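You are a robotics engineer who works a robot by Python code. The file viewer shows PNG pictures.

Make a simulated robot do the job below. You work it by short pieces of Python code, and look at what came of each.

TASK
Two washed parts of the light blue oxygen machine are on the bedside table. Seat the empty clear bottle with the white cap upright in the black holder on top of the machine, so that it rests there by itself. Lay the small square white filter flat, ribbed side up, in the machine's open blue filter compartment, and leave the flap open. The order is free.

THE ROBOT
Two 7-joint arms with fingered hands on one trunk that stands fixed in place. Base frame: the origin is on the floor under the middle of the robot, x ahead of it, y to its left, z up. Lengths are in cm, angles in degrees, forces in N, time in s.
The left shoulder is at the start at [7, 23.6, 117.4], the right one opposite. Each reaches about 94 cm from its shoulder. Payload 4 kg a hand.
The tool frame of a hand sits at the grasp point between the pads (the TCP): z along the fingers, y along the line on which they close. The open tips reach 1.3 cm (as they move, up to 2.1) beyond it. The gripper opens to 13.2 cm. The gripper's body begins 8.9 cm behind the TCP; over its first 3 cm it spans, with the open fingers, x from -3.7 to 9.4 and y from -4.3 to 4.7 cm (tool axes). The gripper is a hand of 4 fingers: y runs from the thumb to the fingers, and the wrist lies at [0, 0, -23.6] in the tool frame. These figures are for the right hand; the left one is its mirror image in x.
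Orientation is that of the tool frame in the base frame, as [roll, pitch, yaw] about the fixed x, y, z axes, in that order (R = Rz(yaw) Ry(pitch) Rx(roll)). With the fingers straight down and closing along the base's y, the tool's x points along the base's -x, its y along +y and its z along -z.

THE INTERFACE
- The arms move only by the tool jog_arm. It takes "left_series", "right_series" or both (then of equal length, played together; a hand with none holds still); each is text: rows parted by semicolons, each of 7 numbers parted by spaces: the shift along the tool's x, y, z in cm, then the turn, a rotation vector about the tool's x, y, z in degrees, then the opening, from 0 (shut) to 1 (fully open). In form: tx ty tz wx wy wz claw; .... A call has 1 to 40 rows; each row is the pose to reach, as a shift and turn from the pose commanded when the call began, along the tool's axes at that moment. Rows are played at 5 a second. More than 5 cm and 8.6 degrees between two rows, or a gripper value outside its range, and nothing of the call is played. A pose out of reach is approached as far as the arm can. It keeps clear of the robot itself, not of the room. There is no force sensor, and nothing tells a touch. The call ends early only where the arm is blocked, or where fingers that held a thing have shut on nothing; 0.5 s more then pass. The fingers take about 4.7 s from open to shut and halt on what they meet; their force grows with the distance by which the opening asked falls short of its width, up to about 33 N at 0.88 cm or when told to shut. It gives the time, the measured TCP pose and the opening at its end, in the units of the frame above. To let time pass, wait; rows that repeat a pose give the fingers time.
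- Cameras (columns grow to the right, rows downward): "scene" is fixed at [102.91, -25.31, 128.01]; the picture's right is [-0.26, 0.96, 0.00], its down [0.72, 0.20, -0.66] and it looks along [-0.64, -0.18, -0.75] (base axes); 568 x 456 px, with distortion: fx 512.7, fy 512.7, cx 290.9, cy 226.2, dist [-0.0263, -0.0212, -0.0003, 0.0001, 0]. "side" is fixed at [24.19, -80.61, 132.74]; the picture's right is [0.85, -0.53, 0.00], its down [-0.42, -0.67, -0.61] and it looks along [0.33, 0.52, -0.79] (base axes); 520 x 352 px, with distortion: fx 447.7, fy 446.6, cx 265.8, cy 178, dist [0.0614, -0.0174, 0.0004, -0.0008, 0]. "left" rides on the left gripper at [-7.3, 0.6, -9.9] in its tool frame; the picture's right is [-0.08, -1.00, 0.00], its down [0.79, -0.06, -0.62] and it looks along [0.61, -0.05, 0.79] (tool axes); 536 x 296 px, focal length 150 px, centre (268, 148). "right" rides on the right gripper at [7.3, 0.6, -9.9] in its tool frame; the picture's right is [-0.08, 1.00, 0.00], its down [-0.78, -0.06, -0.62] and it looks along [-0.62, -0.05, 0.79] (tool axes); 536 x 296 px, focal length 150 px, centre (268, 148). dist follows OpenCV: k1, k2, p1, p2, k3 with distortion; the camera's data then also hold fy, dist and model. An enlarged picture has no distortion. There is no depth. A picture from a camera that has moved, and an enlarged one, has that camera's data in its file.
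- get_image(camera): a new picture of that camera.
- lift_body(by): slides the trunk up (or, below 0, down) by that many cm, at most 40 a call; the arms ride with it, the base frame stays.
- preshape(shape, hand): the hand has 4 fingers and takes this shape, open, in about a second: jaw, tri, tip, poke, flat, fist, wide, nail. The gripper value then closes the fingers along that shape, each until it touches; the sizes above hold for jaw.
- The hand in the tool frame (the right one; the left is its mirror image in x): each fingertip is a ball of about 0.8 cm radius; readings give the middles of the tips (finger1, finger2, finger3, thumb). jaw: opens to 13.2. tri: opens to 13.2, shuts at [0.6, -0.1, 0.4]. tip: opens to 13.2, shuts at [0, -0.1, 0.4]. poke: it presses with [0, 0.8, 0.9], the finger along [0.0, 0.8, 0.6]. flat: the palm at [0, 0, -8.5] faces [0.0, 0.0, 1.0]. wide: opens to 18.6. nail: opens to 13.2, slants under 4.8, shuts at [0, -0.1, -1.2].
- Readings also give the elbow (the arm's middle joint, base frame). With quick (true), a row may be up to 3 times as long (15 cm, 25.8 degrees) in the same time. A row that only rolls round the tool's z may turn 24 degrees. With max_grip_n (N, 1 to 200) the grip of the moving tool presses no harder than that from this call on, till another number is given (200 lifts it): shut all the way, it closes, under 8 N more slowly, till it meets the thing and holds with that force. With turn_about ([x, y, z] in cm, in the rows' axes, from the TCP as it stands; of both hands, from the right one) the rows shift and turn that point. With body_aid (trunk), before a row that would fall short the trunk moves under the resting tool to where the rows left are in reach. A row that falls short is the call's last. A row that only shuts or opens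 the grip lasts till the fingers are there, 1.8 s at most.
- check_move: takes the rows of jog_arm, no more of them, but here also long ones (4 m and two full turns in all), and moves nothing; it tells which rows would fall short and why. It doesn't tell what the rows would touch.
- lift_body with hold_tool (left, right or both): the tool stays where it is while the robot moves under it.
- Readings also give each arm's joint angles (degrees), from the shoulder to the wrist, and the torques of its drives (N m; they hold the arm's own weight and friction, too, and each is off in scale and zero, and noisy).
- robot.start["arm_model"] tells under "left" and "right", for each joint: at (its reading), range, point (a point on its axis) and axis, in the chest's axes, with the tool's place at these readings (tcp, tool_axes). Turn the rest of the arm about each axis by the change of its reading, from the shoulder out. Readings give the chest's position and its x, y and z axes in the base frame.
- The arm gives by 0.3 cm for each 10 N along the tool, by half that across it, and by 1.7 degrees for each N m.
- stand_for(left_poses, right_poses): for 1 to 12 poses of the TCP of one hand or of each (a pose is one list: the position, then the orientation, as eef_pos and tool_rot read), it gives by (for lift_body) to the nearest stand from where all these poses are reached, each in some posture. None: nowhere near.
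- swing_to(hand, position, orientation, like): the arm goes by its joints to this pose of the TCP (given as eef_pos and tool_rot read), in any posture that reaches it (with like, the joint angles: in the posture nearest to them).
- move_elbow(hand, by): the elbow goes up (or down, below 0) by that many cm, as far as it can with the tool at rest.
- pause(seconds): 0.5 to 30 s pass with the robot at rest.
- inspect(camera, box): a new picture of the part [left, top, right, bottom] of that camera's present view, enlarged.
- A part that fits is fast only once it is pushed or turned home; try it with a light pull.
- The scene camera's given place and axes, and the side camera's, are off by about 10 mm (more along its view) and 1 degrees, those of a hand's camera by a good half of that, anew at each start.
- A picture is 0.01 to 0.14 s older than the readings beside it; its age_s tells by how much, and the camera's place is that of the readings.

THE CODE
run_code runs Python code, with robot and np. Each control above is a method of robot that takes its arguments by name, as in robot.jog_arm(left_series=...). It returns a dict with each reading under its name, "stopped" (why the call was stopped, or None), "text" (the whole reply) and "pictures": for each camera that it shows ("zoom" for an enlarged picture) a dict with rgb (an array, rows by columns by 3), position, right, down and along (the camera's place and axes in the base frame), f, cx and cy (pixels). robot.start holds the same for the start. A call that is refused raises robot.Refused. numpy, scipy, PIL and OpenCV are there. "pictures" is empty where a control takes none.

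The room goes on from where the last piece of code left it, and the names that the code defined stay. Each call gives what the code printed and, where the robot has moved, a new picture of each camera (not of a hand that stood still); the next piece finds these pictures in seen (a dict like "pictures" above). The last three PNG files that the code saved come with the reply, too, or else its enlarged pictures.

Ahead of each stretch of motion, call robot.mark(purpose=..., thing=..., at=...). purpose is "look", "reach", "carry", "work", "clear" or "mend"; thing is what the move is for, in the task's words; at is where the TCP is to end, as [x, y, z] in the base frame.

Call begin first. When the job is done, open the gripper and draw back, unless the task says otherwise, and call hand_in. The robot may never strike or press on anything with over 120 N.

Request:
begin()

```text
The code runs in /workdir/runs/start0.
t: 0.0
left_eef_pos: [40.47, -7.11, 72.59]
left_tool_rot: [179.9, -0.2, -180.0]
left_width: 13.16
left_shape: jaw
left_fingertips: [[-2.33, 7.39, 0.44], [-0.02, 7.43, 0.47], [2.3, 7.41, 0.53], [0.02, -7.64, 0.37]]
left_joint angles: [13.8, -5.8, -48.4, 100.5, 15.6, -114.7, 124.0]
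left_joint torques: [9.66, -8.81, 1.81, 10.8, -0.22, -0.04, 0.05]
left_elbow: [17.28, 17.57, 84.45]
right_eef_pos: [28.33, -39.43, 75.51]
right_tool_rot: [180.0, -0.1, -179.9]
right_width: 13.18
right_shape: jaw
right_fingertips: [[2.29, 7.4, 0.5], [0.04, 7.42, 0.51], [-2.24, 7.37, 0.49], [0.08, -7.51, 0.32]]
right_joint angles: [-8.3, 91.8, -17.8, 135.1, -69.6, -16.9, 41.9]
right_joint torques: [6.86, 12.21, 7.3, 0.48, -0.2, 0.17, 0.41]
right_elbow: [9.98, -58.16, 117.2]
trunk travel left (down, up): [-65.3, 28.7]
chest position: [0.25, -0.31, 117.37]
chest axes: [[1.0, 0.0002, -0.002], [-0.0002, 1.0, 0.002], [0.002, -0.002, 1.0]]
at 0 s; pictures: scene, right, left, side
```

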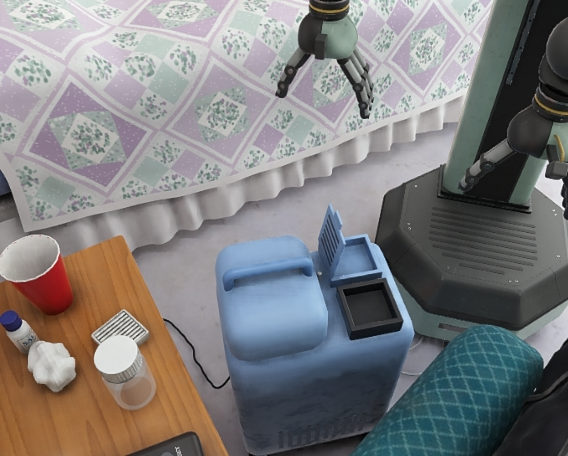

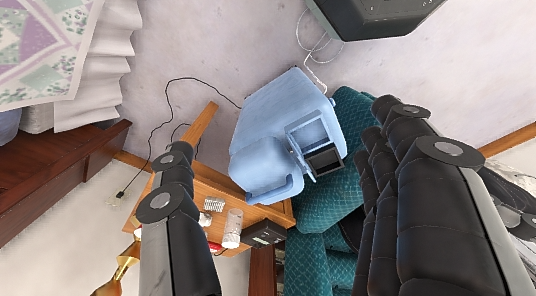

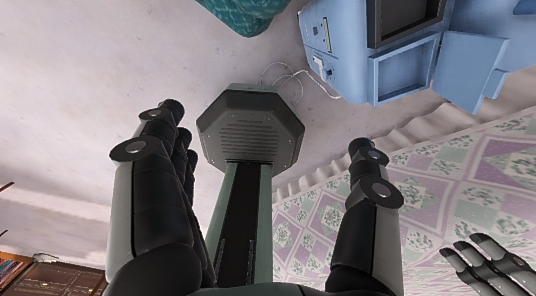

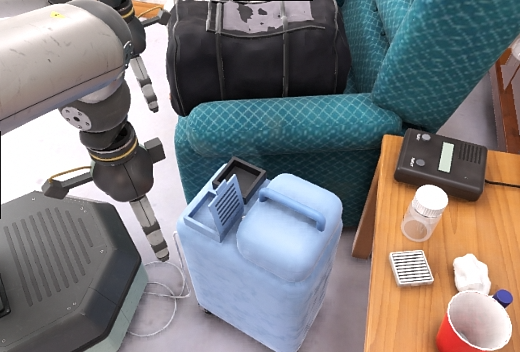

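```python
import numpy as np, cv2, json
from PIL import Image
print(robot.start.keys())
for k,v in robot.start['pictures'].items():
    print(k,{a:(b if a!='rgb' else b.shape) for a,b in v.items()})
print(robot.start['arm_model'])
def save(p,name,scale=1):
    im=Image.fromarray(p['rgb'] if isinstance(p,dict) else p)
    if scale!=1: im=im.resize((int(im.width*scale),int(im.height*scale)),Image.LANCZOS)
    im.save(name)
Z={}
r=robot.inspect(camera='scene',box=[70,295,190,415]); Z['sc_tab']=r['pictures']['zoom']; print(r['text'])
r=robot.inspect(camera='side',box=[365,175,485,295]); Z['si_tab']=r['pictures']['zoom']
r=robot.inspect(camera='scene',box=[290,195,440,345]); Z['sc_m']=r['pictures']['zoom']
for k in Z: print({a:(b if a!='rgb' else b.shape) for a,b in Z[k].items()})
```

```text
dict_keys(['stopped', 'text', 't', 'left_eef_pos', 'left_tool_rot', 'left_width', 'left_shape', 'left_fingertips', 'left_joint angles', 'left_joint torques', 'left_elbow', 'right_eef_pos', 'right_tool_rot', 'right_width', 'right_shape', 'right_fingertips', 'right_joint angles', 'right_joint torques', 'right_elbow', 'trunk travel left (down, up)', 'chest position', 'chest axes', 'pictures', 'arm_model'])
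scene {'position': array([102.91, -25.31, 128.01]), 'right': array([-0.2646,  0.9644,  0.    ]), 'down': array([ 0.7217,  0.198 , -0.6633]), 'along': array([-0.6397, -0.1755, -0.7483]), 'f': 512.7, 'cx': 290.9, 'cy': 226.2, 'fy': 512.7, 'dist': array([-0.0263, -0.0212, -0.0003,  0.0001,  0.    ]), 'model': 'radial', 'age_s': 0.084, 'rgb': (456, 568, 3)}
right {'position': array([ 21.01, -38.82,  85.49]), 'right': array([ 7.610e-02,  9.971e-01, -4.000e-04]), 'down': array([ 0.7855, -0.0597,  0.616 ]), 'along': array([ 0.6142, -0.0472, -0.7877]), 'f': 150.0, 'cx': 268.0, 'cy': 148.0, 'age_s': 0.109, 'rgb': (296, 536, 3)}
left {'position': array([47.82, -6.49, 82.51]), 'right': array([ 7.850e-02, -9.969e-01, -7.000e-04]), 'down': array([-0.7839, -0.0621,  0.6177]), 'along': array([-0.6159, -0.048 , -0.7864]), 'f': 150.0, 'cx': 268.0, 'cy': 148.0, 'age_s': 0.093, 'rgb': (296, 536, 3)}
side {'position': array([ 24.19, -80.61, 132.74]), 'right': array([ 0.8465, -0.5324,  0.    ]), 'down': array([-0.4215, -0.6702, -0.6109]), 'along': array([ 0.3252,  0.5171, -0.7917]), 'f': 447.7, 'cx': 265.8, 'cy': 178.0, 'fy': 446.6, 'dist': array([ 0.0614, -0.0174,  0.0004, -0.0008,  0.    ]), 'model': 'radial', 'age_s': 0.091, 'rgb': (352, 520, 3)}
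{'left': {'at': [13.76, -5.78, -48.35, 100.54, 15.63, -114.71, 124.05], 'range': [[-66.0, 170.0], [-23.0, 147.0], [-147.0, 147.0], [2.0, 144.0], [-84.0, 84.0], [-115.0, 115.0], [-172.0, 172.0]], 'point': [[6.76, 16.46, 0.01], [6.76, 23.79, -0.01], [9.25, 22.72, -10.07], [17.02, 17.89, -32.82], [34.17, -2.79, -24.27], [40.06, -6.77, -20.96], [40.08, -6.79, -26.46]], 'axis': [[0.0, -1.0, 0.002], [0.9708, 0.0005, 0.2397], [-0.2385, 0.1027, 0.9657], [-0.7415, -0.6614, -0.1128], [-0.3492, 0.2368, 0.9066], [-0.5597, -0.8287, 0.0009], [-0.0031, 0.0032, 1.0]], 'slides': [False, False, False, False, False, False, False], 'tcp': [40.14, -6.85, -44.6], 'tool_axes': [[-1.0, -0.0002, -0.0031], [-0.0002, 1.0, -0.0032], [0.0031, -0.0032, -1.0]]}, 'right': {'at': [-8.33, 91.85, -17.81, 135.08, -69.65, -16.94, 41.85], 'range': [[-66.0, 170.0], [-23.0, 147.0], [-147.0, 147.0], [2.0, 144.0], [-84.0, 84.0], [-115.0, 115.0], [-172.0, 172.0]], 'point': [[6.76, -15.99, 0.07], [6.76, -23.31, 0.09], [6.81, -33.73, 0.44], [9.75, -58.06, -0.11], [29.44, -40.69, -10.36], [27.93, -39.01, -17.88], [27.95, -39.04, -23.38]], 'axis': [[0.0, -1.0, 0.002], [-0.9897, 0.0003, 0.1429], [0.0046, -0.9994, 0.0339], [0.4387, 0.0325, 0.8981], [0.6396, -0.7133, -0.2866], [0.7444, 0.6677, -0.0005], [0.003, -0.0041, -1.0]], 'slides': [False, False, False, False, False, False, False], 'tcp': [28.0, -39.11, -41.51], 'tool_axes': [[-1.0, -0.0007, -0.003], [-0.0007, 1.0, -0.0041], [0.003, -0.0041, -1.0]]}}
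3.71 times; it has an f, cx and cy of its own
{'position': array([102.91, -25.31, 128.01]), 'right': array([-0.2646,  0.9644,  0.    ]), 'down': array([ 0.7217,  0.198 , -0.6633]), 'along': array([-0.6397, -0.1755, -0.7483]), 'f': 1903.9, 'cx': 886.4, 'cy': -256.1, 'age_s': 0.084, 'rgb': (453, 568, 3)}
{'position': array([ 24.19, -80.61, 132.74]), 'right': array([ 0.8465, -0.5324,  0.    ]), 'down': array([-0.4215, -0.6702, -0.6109]), 'along': array([ 0.3252,  0.5171, -0.7917]), 'f': 1323.4, 'cx': -205.8, 'cy': 8.7, 'age_s': 0.091, 'rgb': (353, 520, 3)}
{'position': array([102.91, -25.31, 128.01]), 'right': array([-0.2646,  0.9644,  0.    ]), 'down': array([ 0.7217,  0.198 , -0.6633]), 'along': array([-0.6397, -0.1755, -0.7483]), 'f': 1542.9, 'cx': 60.0, 'cy': 93.9, 'age_s': 0.084, 'rgb': (453, 568, 3)}
at 0 s; pictures: 002_zoom.png, 003_zoom.png, 004_zoom.png
```

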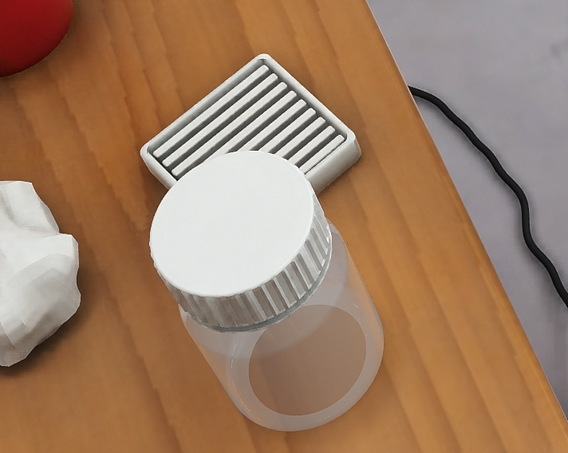

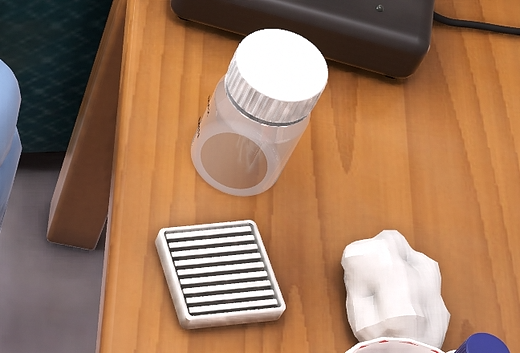

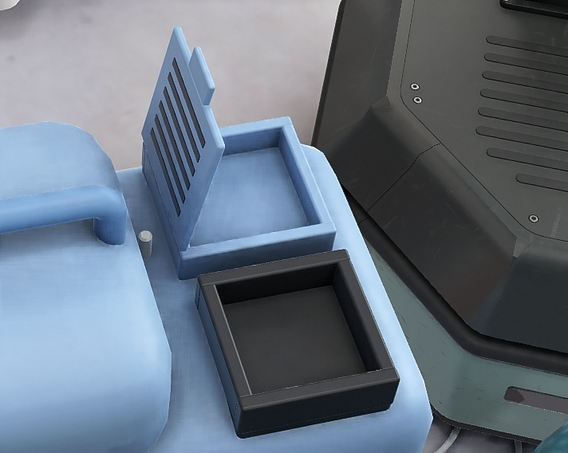

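```python
r=robot.inspect(camera='side',box=[175,145,285,255]); Z['si_m']=r['pictures']['zoom']
r=robot.inspect(camera='left',box=[350,0,520,120]); Z['l_m']=r['pictures']['zoom']
r=robot.inspect(camera='right',box=[270,100,370,190]); Z['r_m']=r['pictures']['zoom']
for k in Z: print(k,{a:(b if a!='rgb' else b.shape) for a,b in Z[k].items()})
```

```text
sc_tab {'position': array([102.91, -25.31, 128.01]), 'right': array([-0.2646,  0.9644,  0.    ]), 'down': array([ 0.7217,  0.198 , -0.6633]), 'along': array([-0.6397, -0.1755, -0.7483]), 'f': 1903.9, 'cx': 886.4, 'cy': -256.1, 'age_s': 0.084, 'rgb': (453, 568, 3)}
si_tab {'position': array([ 24.19, -80.61, 132.74]), 'right': array([ 0.8465, -0.5324,  0.    ]), 'down': array([-0.4215, -0.6702, -0.6109]), 'along': array([ 0.3252,  0.5171, -0.7917]), 'f': 1323.4, 'cx': -205.8, 'cy': 8.7, 'age_s': 0.091, 'rgb': (353, 520, 3)}
sc_m {'position': array([102.91, -25.31, 128.01]), 'right': array([-0.2646,  0.9644,  0.    ]), 'down': array([ 0.7217,  0.198 , -0.6633]), 'along': array([-0.6397, -0.1755, -0.7483]), 'f': 1542.9, 'cx': 60.0, 'cy': 93.9, 'age_s': 0.084, 'rgb': (453, 568, 3)}
si_m {'position': array([ 24.19, -80.61, 132.74]), 'right': array([ 0.8465, -0.5324,  0.    ]), 'down': array([-0.4215, -0.6702, -0.6109]), 'along': array([ 0.3252,  0.5171, -0.7917]), 'f': 1436.5, 'cx': 374.3, 'cy': 105.9, 'age_s': 0.091, 'rgb': (353, 520, 3)}
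l_m {'position': array([47.82, -6.49, 82.51]), 'right': array([ 7.850e-02, -9.969e-01, -7.000e-04]), 'down': array([-0.7839, -0.0621,  0.6177]), 'along': array([-0.6159, -0.048 , -0.7864]), 'f': 370.0, 'cx': -125.1, 'cy': 365.1, 'age_s': 0.093, 'rgb': (296, 536, 3)}
r_m {'position': array([ 21.01, -38.82,  85.49]), 'right': array([ 7.610e-02,  9.971e-01, -4.000e-04]), 'down': array([ 0.7855, -0.0597,  0.616 ]), 'along': array([ 0.6142, -0.0472, -0.7877]), 'f': 493.3, 'cx': 97.0, 'cy': 157.9, 'age_s': 0.109, 'rgb': (296, 536, 3)}
at 0 s; pictures: 005_zoom.png, 006_zoom.png, 007_zoom.png
```

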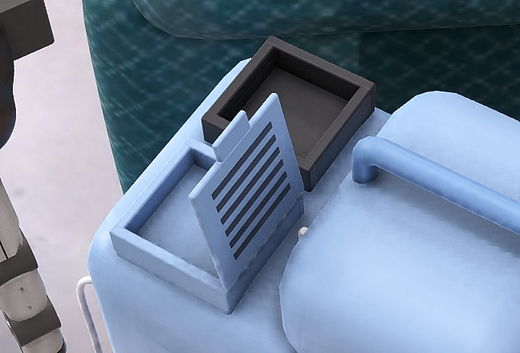

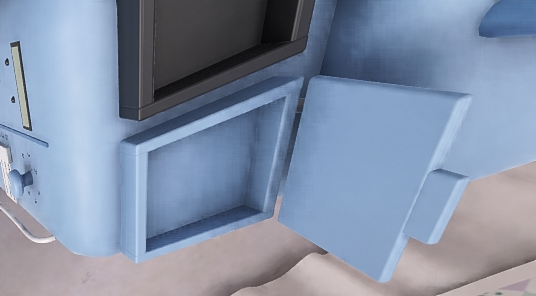

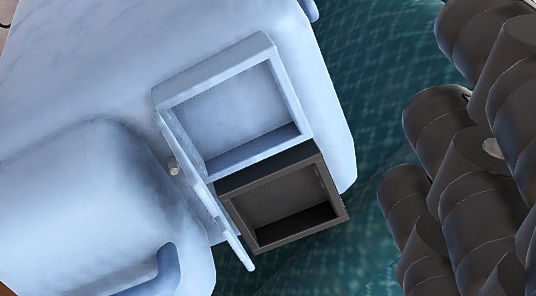

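```python
from PIL import ImageDraw
from scipy.spatial.transform import Rotation as Rot
def ray(p,u,v):
    fy=p.get('fy',p['f'])
    if 'dist' in p:
        K=np.array([[p['f'],0,p['cx']],[0,fy,p['cy']],[0,0,1]])
        x,y=cv2.undistortPoints(np.array([[[u,v]]],float),K,np.array(p['dist']))[0,0]
    else: x,y=(u-p['cx'])/p['f'],(v-p['cy'])/fy
    d=x*np.array(p['right'])+y*np.array(p['down'])+np.array(p['along'])
    return np.array(p['position'],float),d/np.linalg.norm(d)
def proj(p,X):
    X=np.atleast_2d(np.array(X,float))-p['position']
    c=np.stack([X@p['right'],X@p['down'],X@p['along']],1)
    x,y=c[:,0]/c[:,2],c[:,1]/c[:,2]
    if 'dist' in p:
        k1,k2,p1,p2,k3=p['dist']; r2=x*x+y*y; s=1+k1*r2+k2*r2**2+k3*r2**3
        x,y=x*s+2*p1*x*y+p2*(r2+2*x*x), y*s+p1*(r2+2*y*y)+2*p2*x*y
    return np.stack([p['f']*x+p['cx'],p.get('fy',p['f'])*y+p['cy']],1)
def tri(obs):
    A=np.zeros((3,3));b=np.zeros(3);R=[]
    for p,u,v in obs:
        o,d=ray(p,u,v);M=np.eye(3)-np.outer(d,d);A+=M;b+=M@o;R.append((o,M))
    X=np.linalg.solve(A,b)
    return X,[round(float(np.linalg.norm(M@(X-o))),2) for o,M in R]
def onz(p,u,v,z):
    o,d=ray(p,u,v);return o+d*(z-o[2])/d[2]
def grid(p,name,box=None,s=3,step=20,pts=None):
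    rgb=p['rgb']; H,W=rgb.shape[:2]
    if box is None: box=[0,0,W,H]
    im=Image.fromarray(rgb).crop(box); im=im.resize((im.width*s,im.height*s),Image.BICUBIC)
    d=ImageDraw.Draw(im,'RGBA')
    if step:
      for u in range((box[0]+step-1)//step*step,box[2],step):
        x=(u+.5-box[0])*s; d.line([(x,0),(x,im.height)],fill=(255,255,0,70)); d.text((x+2,2),str(u),fill=(255,0,0,255))
      for v in range((box[1]+step-1)//step*step,box[3],step):
        y=(v+.5-box[1])*s; d.line([(0,y),(im.width,y)],fill=(255,255,0,70)); d.text((2,y+2),str(v),fill=(255,0,0,255))
    if pts is not None:
        for u,v in pts:
            x=(u+.5-box[0])*s;y=(v+.5-box[1])*s; d.ellipse([x-2,y-2,x+2,y+2],fill=(255,0,0,255))
    im.save(name)
np.set_printoptions(precision=2,suppress=True)
grid(Z['sc_m'],'a.png',[120,10,420,450],3)
grid(Z['si_m'],'b.png',[90,20,400,330],3)
grid(Z['l_m'],'c.png',[100,0,490,296],3)
```

```text
at 0 s; pictures: a.png, b.png, c.png
```

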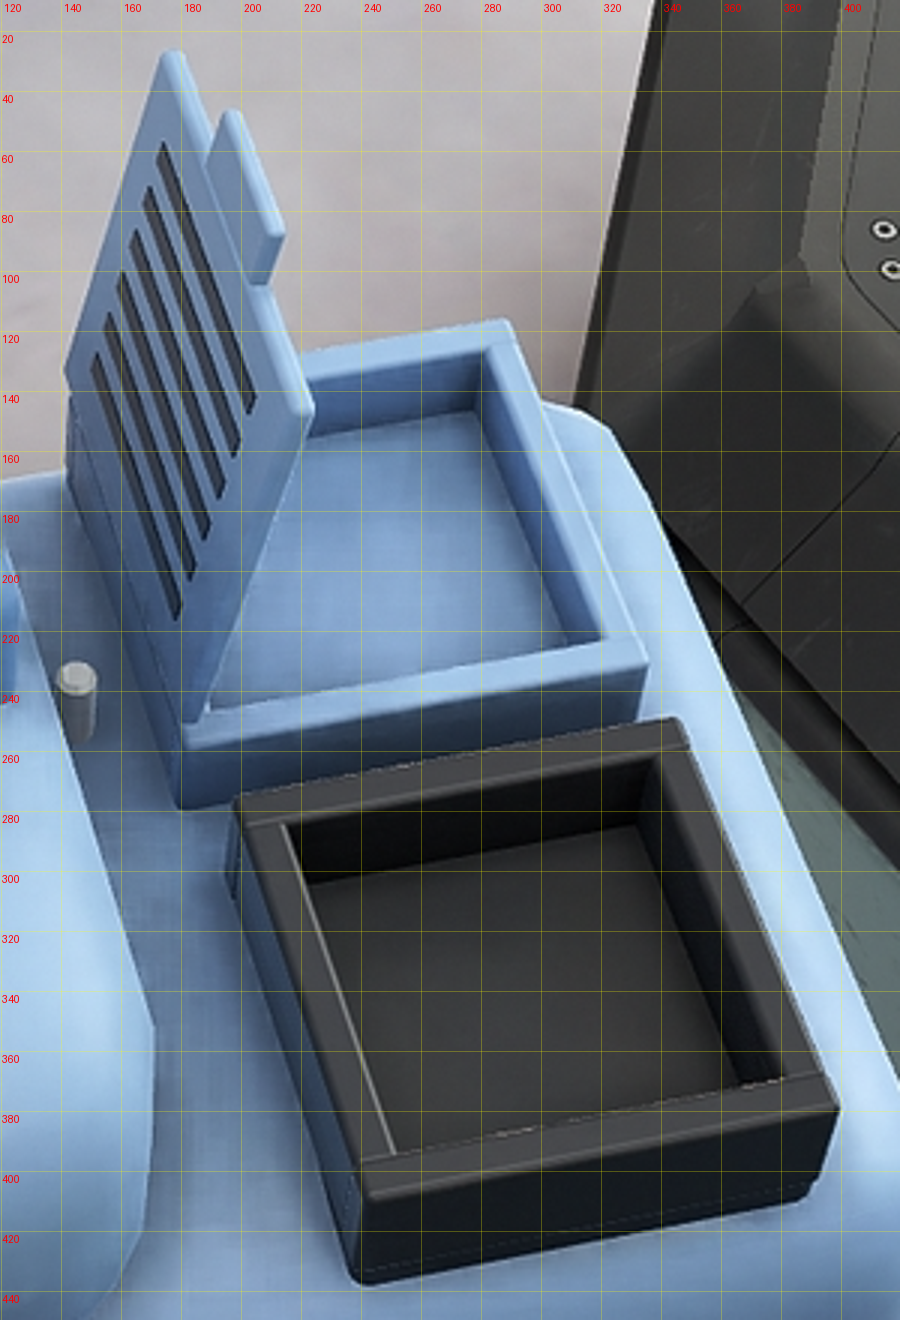

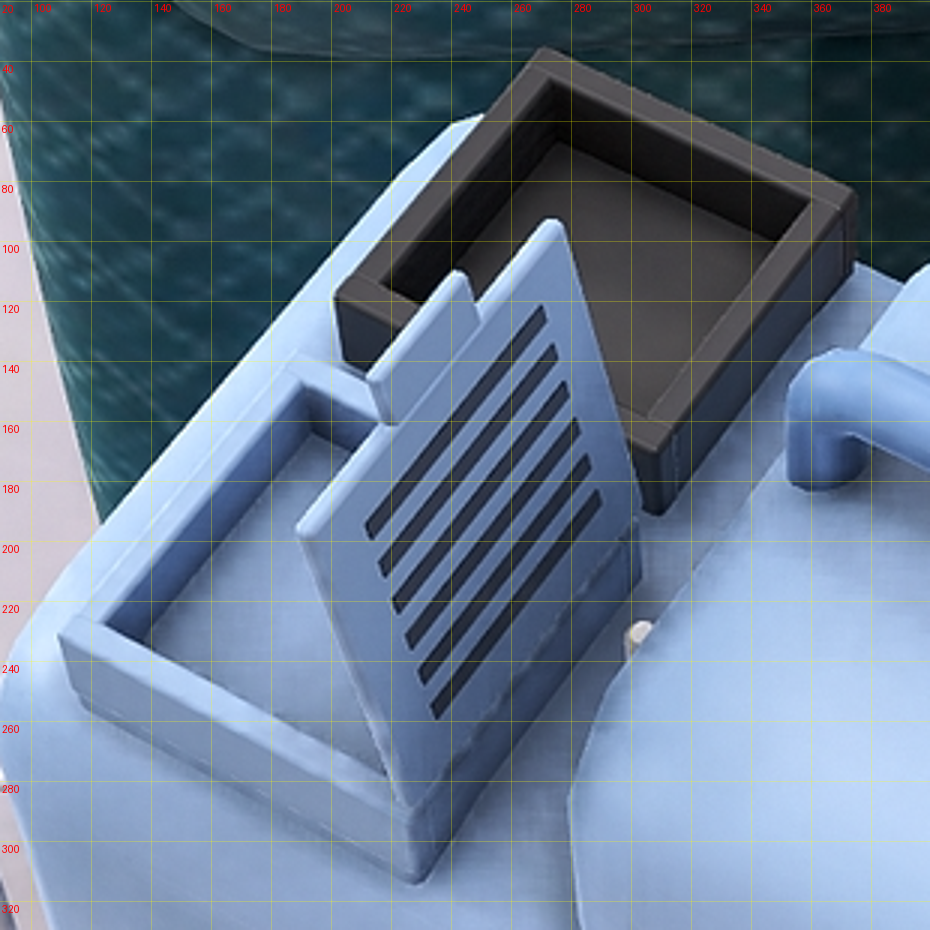

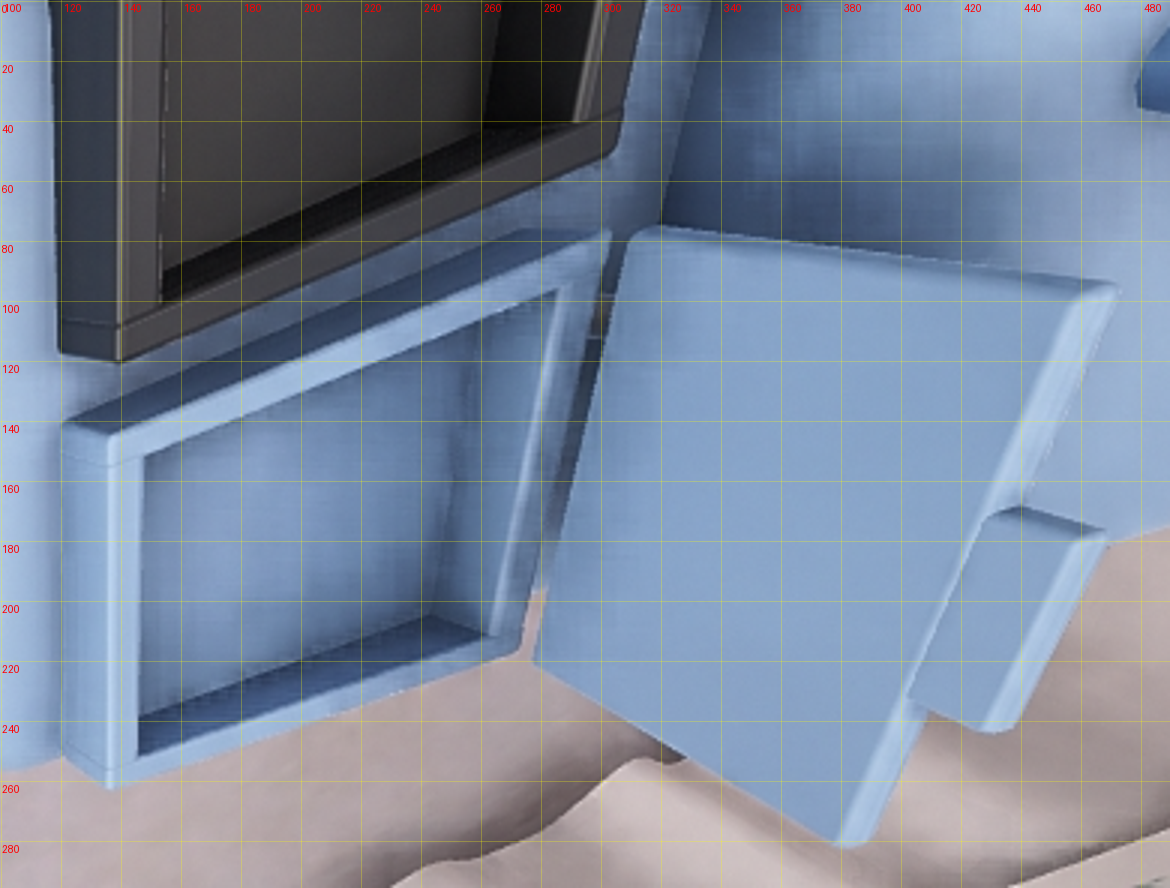

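```python
r=robot.inspect(camera='right',box=[190,185,270,255]); Z['r_tab']=r['pictures']['zoom']
grid(Z['r_m'],'a.png',[140,20,370,285],4)
grid(Z['r_tab'],'b.png',[120,10,400,296],4)
grid(Z['si_tab'],'c.png',[140,15,345,345],4)
```

```text
at 0 s; pictures: a.png, b.png, c.png
```

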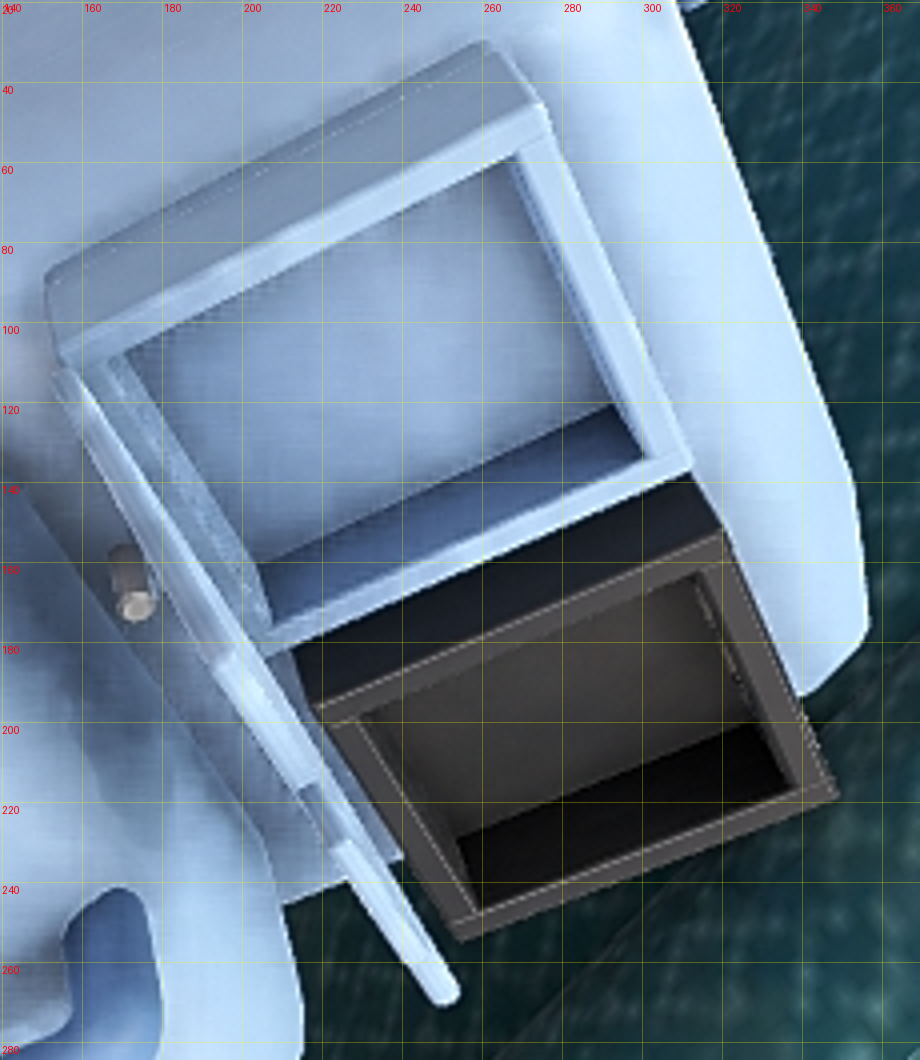

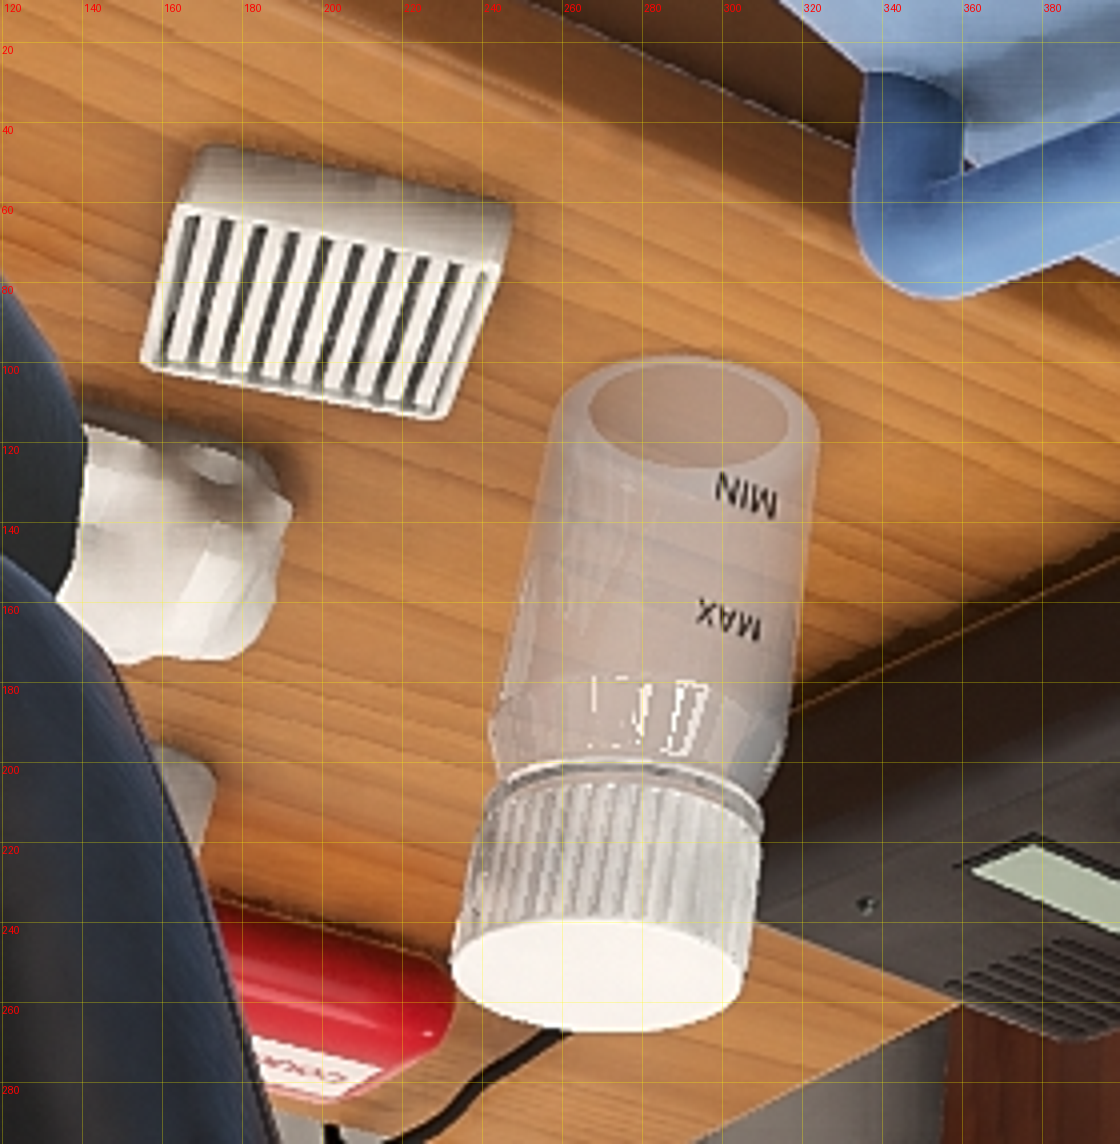

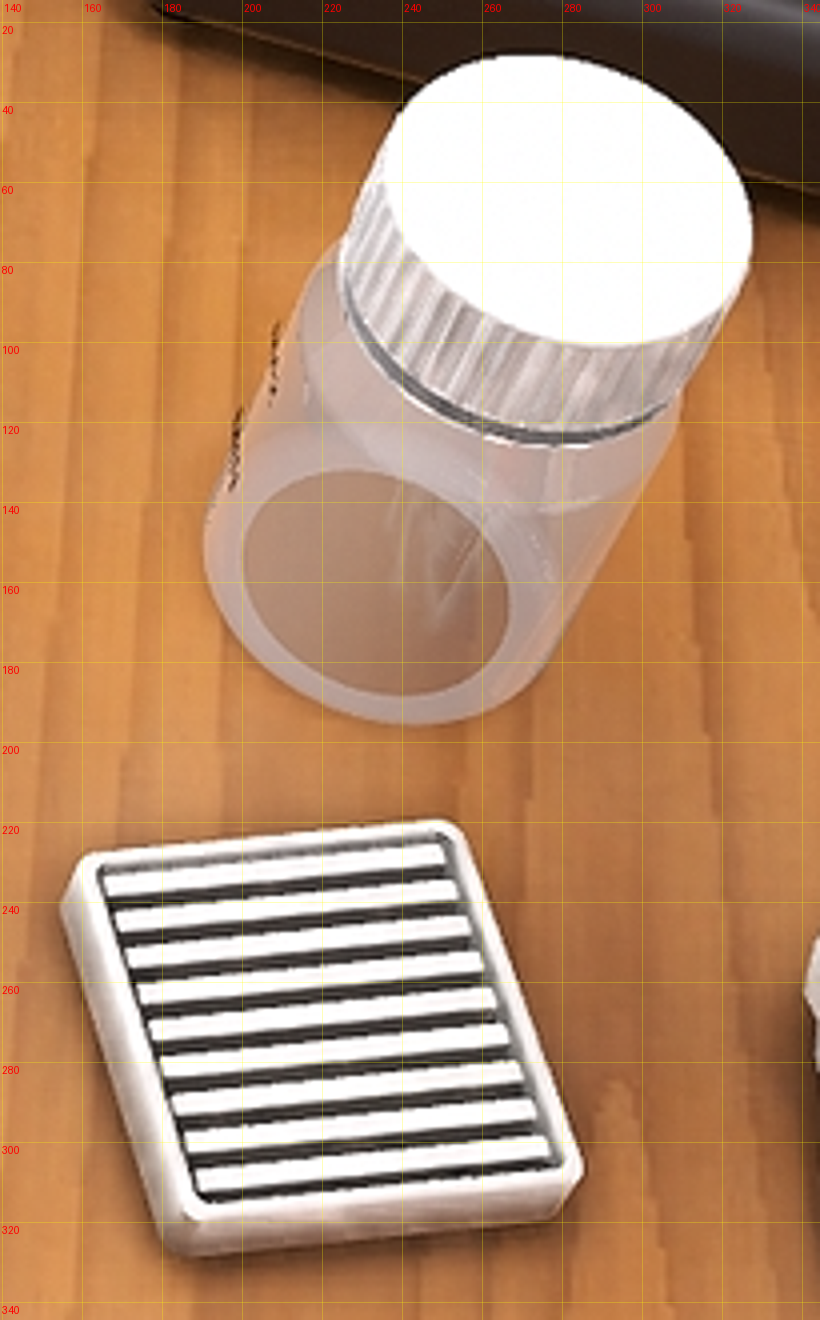

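```python
grid(Z['sc_tab'],'a.png',[120,40,400,445],3)
r=robot.inspect(camera='scene',box=[260,20,390,130]); Z['sc_rh']=r['pictures']['zoom']
r=robot.inspect(camera='side',box=[80,130,200,270]); Z['si_rh']=r['pictures']['zoom']
grid(Z['sc_rh'],'b.png',None,2)
grid(Z['si_rh'],'c.png',None,2)
```

```text
at 0 s; pictures: a.png, b.png, c.png
```

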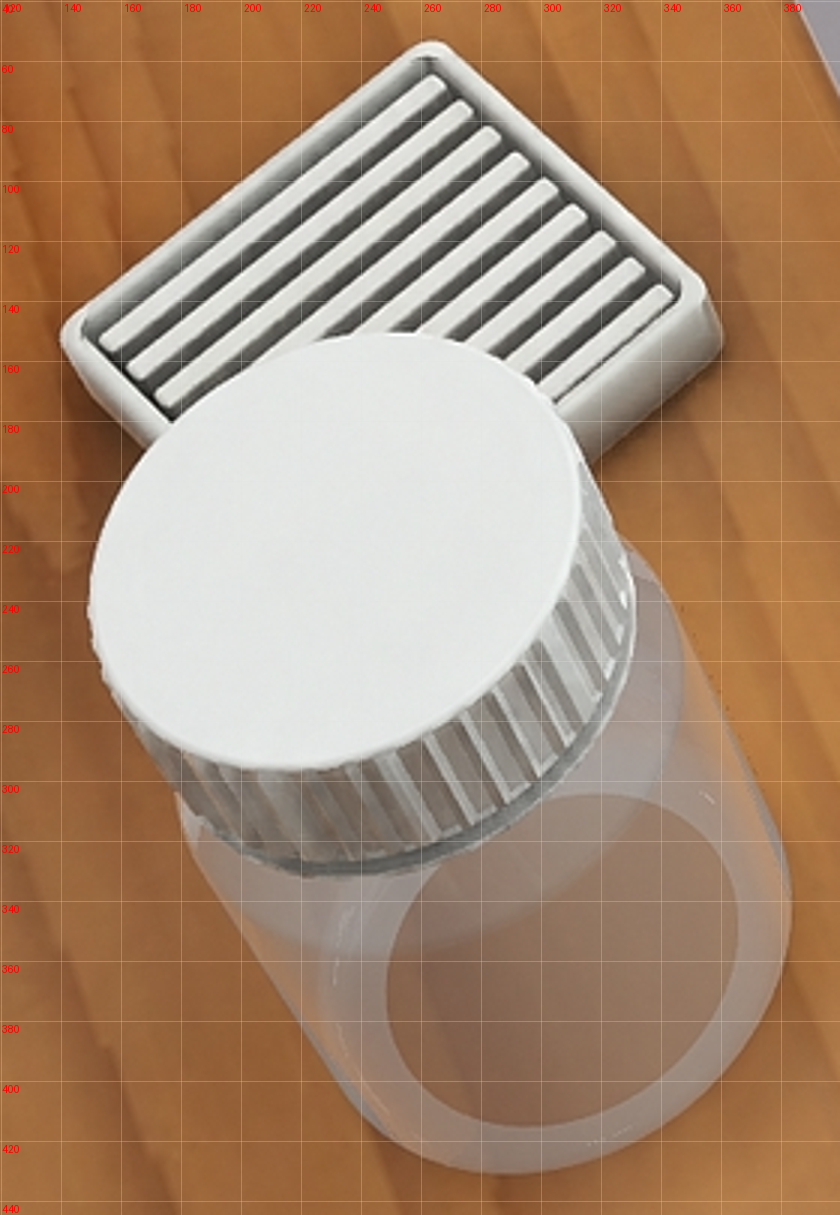

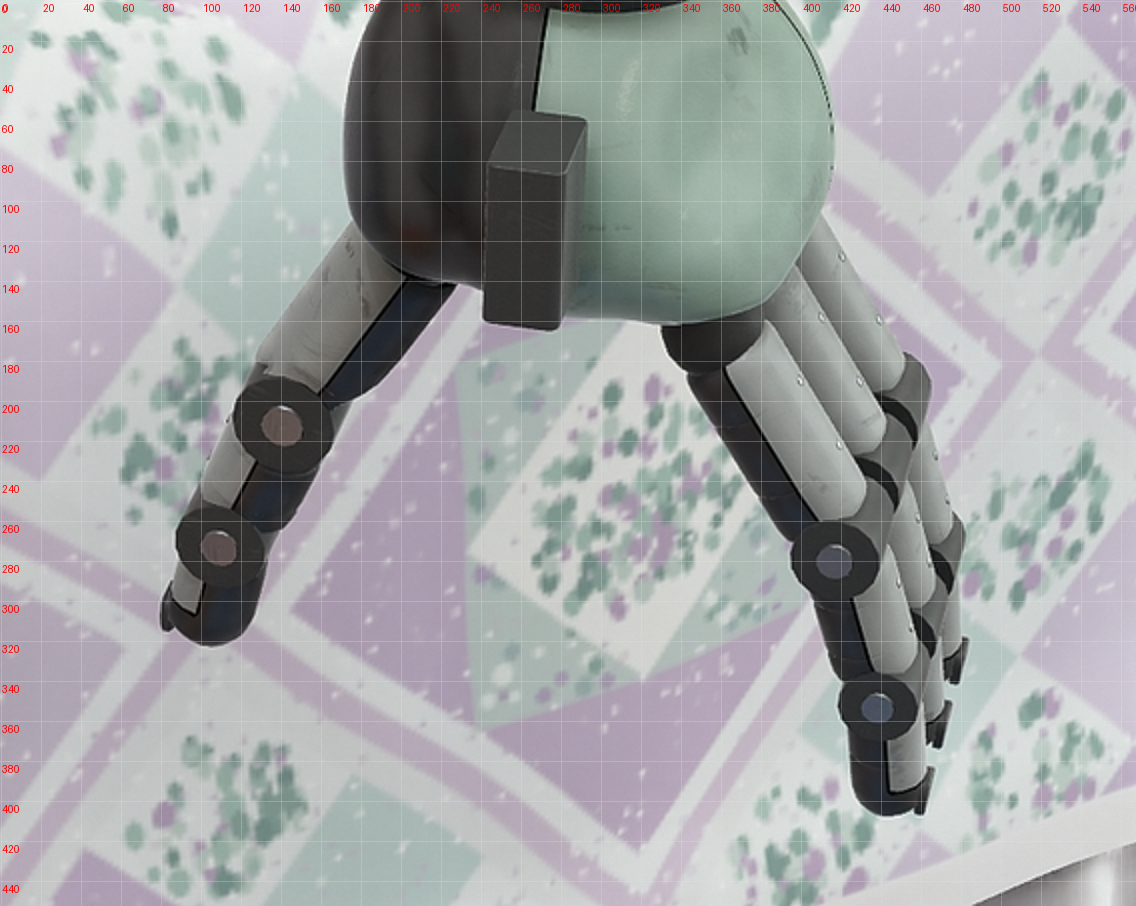

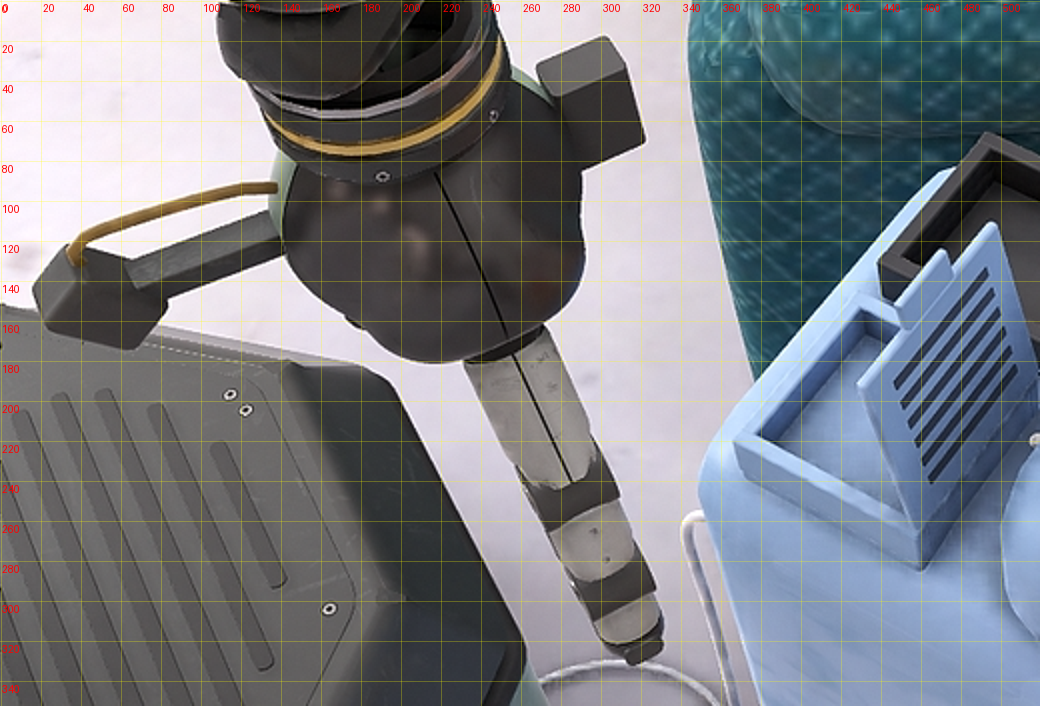

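```python
from scipy.optimize import least_squares
CAM={'sc':'scene','si':'side','l':'left','r':'right'}
def camof(k): return CAM[k.split('_')[0]]
OBS={
'A':[('sc_m',280.5,126),('si_m',125,227),('l_m',145,251.5),('r_m',268,57.5)],
'B':[('sc_m',322,222.5),('si_m',191,148),('l_m',147.5,151),('r_m',301.5,134)],
'C':[('sc_m',189.5,245),('l_m',286.5,95),('r_m',207,176)],
'D':[('l_m',263.5,212),('r_m',168,108)],
'Af':[('sc_m',278,146)],
'Bf':[('si_m',194,163.5),('r_m',292,120.5)],
'E':[('sc_m',336,262),('si_m',217,115),('l_m',153.5,100),('r_m',314.5,162.5)],
'F':[('sc_m',381,369),('si_m',273.5,46.5),('r_m',338,216)],
'G':[('sc_m',251.5,394),('si_m',359,86.5),('r_m',259,247)],
'H':[('sc_m',215,284.5),('si_m',305,158),('l_m',292,40),('r_m',229.5,198.5)],
'fl1':[('sc_m',177,28),('si_m',191,195.5),('l_m',383.5,280)],
'fl2':[('sc_m',221,146),('si_m',274,94.5),('l_m',467,96),('r_m',251,268)],
'pin':[('sc_m',145,235.5),('si_m',303.5,230.5),('r_m',173.5,171)],
'P1':[('sc_tab',261,58.5),('si_tab',190,315.5),('r_tab',165.5,63)],
'P2':[('sc_tab',346.5,137),('si_tab',163.5,231),('r_tab',242,77.5)],
'P3':[('si_tab',251.5,222.5),('r_tab',229,112.5)],
'P4':[('sc_tab',146,149.5),('si_tab',280.5,305.5),('r_tab',158,100)],
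'cap':[('sc_tab',231.5,223),('si_tab',281.5,64.5),('r_tab',269,253)],
'bot':[('sc_tab',307,359.5),('si_tab',233.5,160),('r_tab',291.5,113)],
}
def Rof(rpy): return Rot.from_euler('xyz',rpy,degrees=True).as_matrix()
def tips(r,h): return np.array(r[h+'_eef_pos'])+np.array(r[h+'_fingertips'])@Rof(r[h+'_tool_rot']).T
T=tips(robot.start,'right'); print(T)
KNOWN=[(T[3],'sc_rh',105,302),(T[2],'sc_rh',443,388),(T[3],'si_rh',312,309)]
for X,k,u,v in KNOWN: print(k,proj(Z[k],X),u,v)
for n,o in OBS.items():
    if len(o)>1: print(n,*tri([(Z[k],u,v) for k,u,v in o]))
def corr(p,c):
    q=dict(p); M=np.stack([p['right'],p['down'],p['along']],1)
    q['position']=p['position']+M@c[:3]
    M2=M@Rot.from_rotvec(np.radians(c[3:])).as_matrix()
    q['right'],q['down'],q['along']=M2.T
    return q
cams=['scene','side','left','right']
def BA(extra=None,verbose=True):
    names=[n for n,o in OBS.items() if len(o)>1]
    X0=np.array([tri([(Z[k],u,v) for k,u,v in OBS[n]])[0] for n in names])
    sig={'scene':[.6,.6,1,.6,.6,.6],'side':[.6,.6,1,.6,.6,.6],'left':[.35,.35,.5,.35,.35,.35],'right':[.35,.35,.5,.35,.35,.35]}
    def f(x,det=False):
        C={c:x[6*i:6*i+6] for i,c in enumerate(cams)}; P=dict(zip(names,x[24:].reshape(-1,3)))
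        Q={k:corr(Z[k],C[camof(k)]) for k in Z}
        res=[]
        for n in names:
            for k,u,v in OBS[n]:
                e=proj(Q[k],P[n])[0]-[u,v]; d=(P[n]-Q[k]['position'])@Q[k]['along']
                s=np.hypot(1.0,0.05*Q[k]['f']/d)
                res+=list(e/s)
                if det and np.linalg.norm(e/s)>1.5: print('  res',n,k,e)
        for X,k,u,v in KNOWN:
            e=proj(Q[k],X)[0]-[u,v]; d=(X-Q[k]['position'])@Q[k]['along']
            res+=list(e/np.hypot(1,0.15*Q[k]['f']/d))
            if det: print('  known',k,e)
        for c in cams: res+=list(C[c]/sig[c])
        for grp in (['A','B','C','D'],['E','F','G','H'],['P1','P2','P3','P4']):
            z=np.array([P[g][2] for g in grp]); res+=list((z-z.mean())/0.03)
        res+=list((P['cap'][:2]-P['bot'][:2])/0.07)
        if extra: res+=list(extra(P,Q))
        return np.array(res)
    s=least_squares(f,np.r_[np.zeros(24),X0.ravel()],loss='soft_l1')
    C={c:s.x[6*i:6*i+6] for i,c in enumerate(cams)}; P=dict(zip(names,s.x[24:].reshape(-1,3)))
    if verbose:
        f(s.x,True); sd=np.sqrt(np.diag(np.linalg.inv(s.jac.T@s.jac)))
        for c in C: print(c,C[c])
        for i,n in enumerate(names): print(n,P[n],sd[24+3*i:27+3*i])
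    return C,P
CC,P=BA()
r=robot.inspect(camera='scene',box=[448,110,568,230]); Z['sc_lh']=r['pictures']['zoom']
r=robot.inspect(camera='side',box=[110,50,190,130]); Z['si_lh']=r['pictures']['zoom']
TL=tips(robot.start,'left')
grid(Z['sc_lh'],'a.png',None,2,pts=proj(corr(Z['sc_lh'],CC['scene']),TL))
grid(Z['si_lh'],'b.png',None,2,pts=proj(corr(Z['si_lh'],CC['side']),TL))
Z['r_0']=robot.start['pictures']['right'];Z['l_0']=robot.start['pictures']['left'];Z['sc_0']=robot.start['pictures']['scene'];Z['si_0']=robot.start['pictures']['side']
grid(Z['r_0'],'c.png',None,2,pts=proj(corr(Z['r_0'],CC['right']),np.r_[T,TL]))
```

```text
[[ 26.03 -32.03  75.01]
 [ 28.28 -32.01  75.  ]
 [ 30.56 -32.06  75.02]
 [ 28.26 -46.94  75.19]]
sc_rh [[118.43 314.96]] 105 302
sc_rh [[447.47 404.2 ]] 443 388
si_rh [[320.07 312.46]] 312 309
A [ 37.98 -28.5   53.53] [0.17, 0.39, 0.58, 0.56]
B [ 44.77 -24.93  53.49] [0.19, 0.55, 0.59, 0.51]
C [ 48.73 -31.99  53.72] [0.23, 0.28, 0.45]
D [ 41.76 -35.28  53.96] [0.51, 0.51]
Bf [ 44.45 -24.88  51.64] [0.34, 0.34]
E [ 47.54 -23.59  53.79] [0.27, 0.56, 0.59, 0.61]
F [ 53.92 -19.93  53.35] [0.25, 0.43, 0.52]
G [ 57.34 -26.53  53.44] [0.38, 0.54, 0.55]
H [ 50.95 -30.07  53.8 ] [0.33, 0.63, 0.52, 0.5]
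fl1 [ 40.66 -35.28  63.27] [0.11, 0.51, 0.44]
fl2 [ 48.63 -30.84  63.27] [0.29, 0.64, 0.52, 0.56]
pin [ 48.   -34.68  52.84] [0.4, 0.43, 0.43]
P1 [ 65.37 -64.05  54.98] [0.74, 1.08, 0.58]
P2 [ 68.03 -58.52  54.92] [0.74, 1.05, 0.61]
P3 [ 72.16 -60.74  55.85] [0.58, 0.58]
P4 [ 70.82 -66.59  54.97] [0.79, 1.16, 0.61]
cap [ 76.98 -56.31  64.94] [0.82, 1.17, 0.77]
bot [ 76.99 -56.38  53.16] [0.72, 1.1, 0.65]
  known sc_rh [ 1.58 -0.4 ]
  known sc_rh [-0.41  1.26]
  known si_rh [0.51 2.06]
scene [ 0.3  -0.03  1.66 -0.12 -0.01  0.5 ]
side [ 0.49  0.09 -1.01  0.21  0.1  -0.26]
left [-0.26 -0.04  0.37  0.13 -0.39 -0.  ]
right [-0.5  -0.09  0.97  0.17  0.11  0.48]
A [ 38.14 -28.51  53.1 ] [0.2  0.17 0.27]
B [ 44.94 -24.98  53.11] [0.23 0.2  0.27]
C [ 48.56 -32.14  53.11] [0.24 0.18 0.27]
D [ 41.75 -35.56  53.11] [0.22 0.22 0.27]
Bf [ 44.91 -25.17  51.32] [0.27 0.25 0.4 ]
E [ 47.72 -23.68  53.39] [0.24 0.2  0.27]
F [ 54.2  -20.3   53.38] [0.29 0.24 0.27]
G [ 57.56 -26.85  53.39] [0.31 0.22 0.27]
H [ 51.07 -30.16  53.39] [0.25 0.19 0.27]
fl1 [ 40.77 -35.05  62.87] [0.19 0.14 0.21]
fl2 [ 48.77 -30.96  62.86] [0.23 0.17 0.21]
pin [ 48.22 -34.87  52.72] [0.24 0.18 0.28]
P1 [ 65.3  -64.13  54.76] [0.36 0.33 0.3 ]
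P2 [ 67.96 -58.67  54.76] [0.38 0.31 0.29]
P3 [ 73.39 -61.27  54.75] [0.43 0.34 0.3 ]
P4 [ 70.69 -66.71  54.76] [0.41 0.37 0.3 ]
cap [ 76.86 -56.53  64.76] [0.44 0.32 0.25]
bot [ 76.85 -56.56  53.11] [0.44 0.32 0.32]
at 0 s; pictures: a.png, b.png, c.png
```

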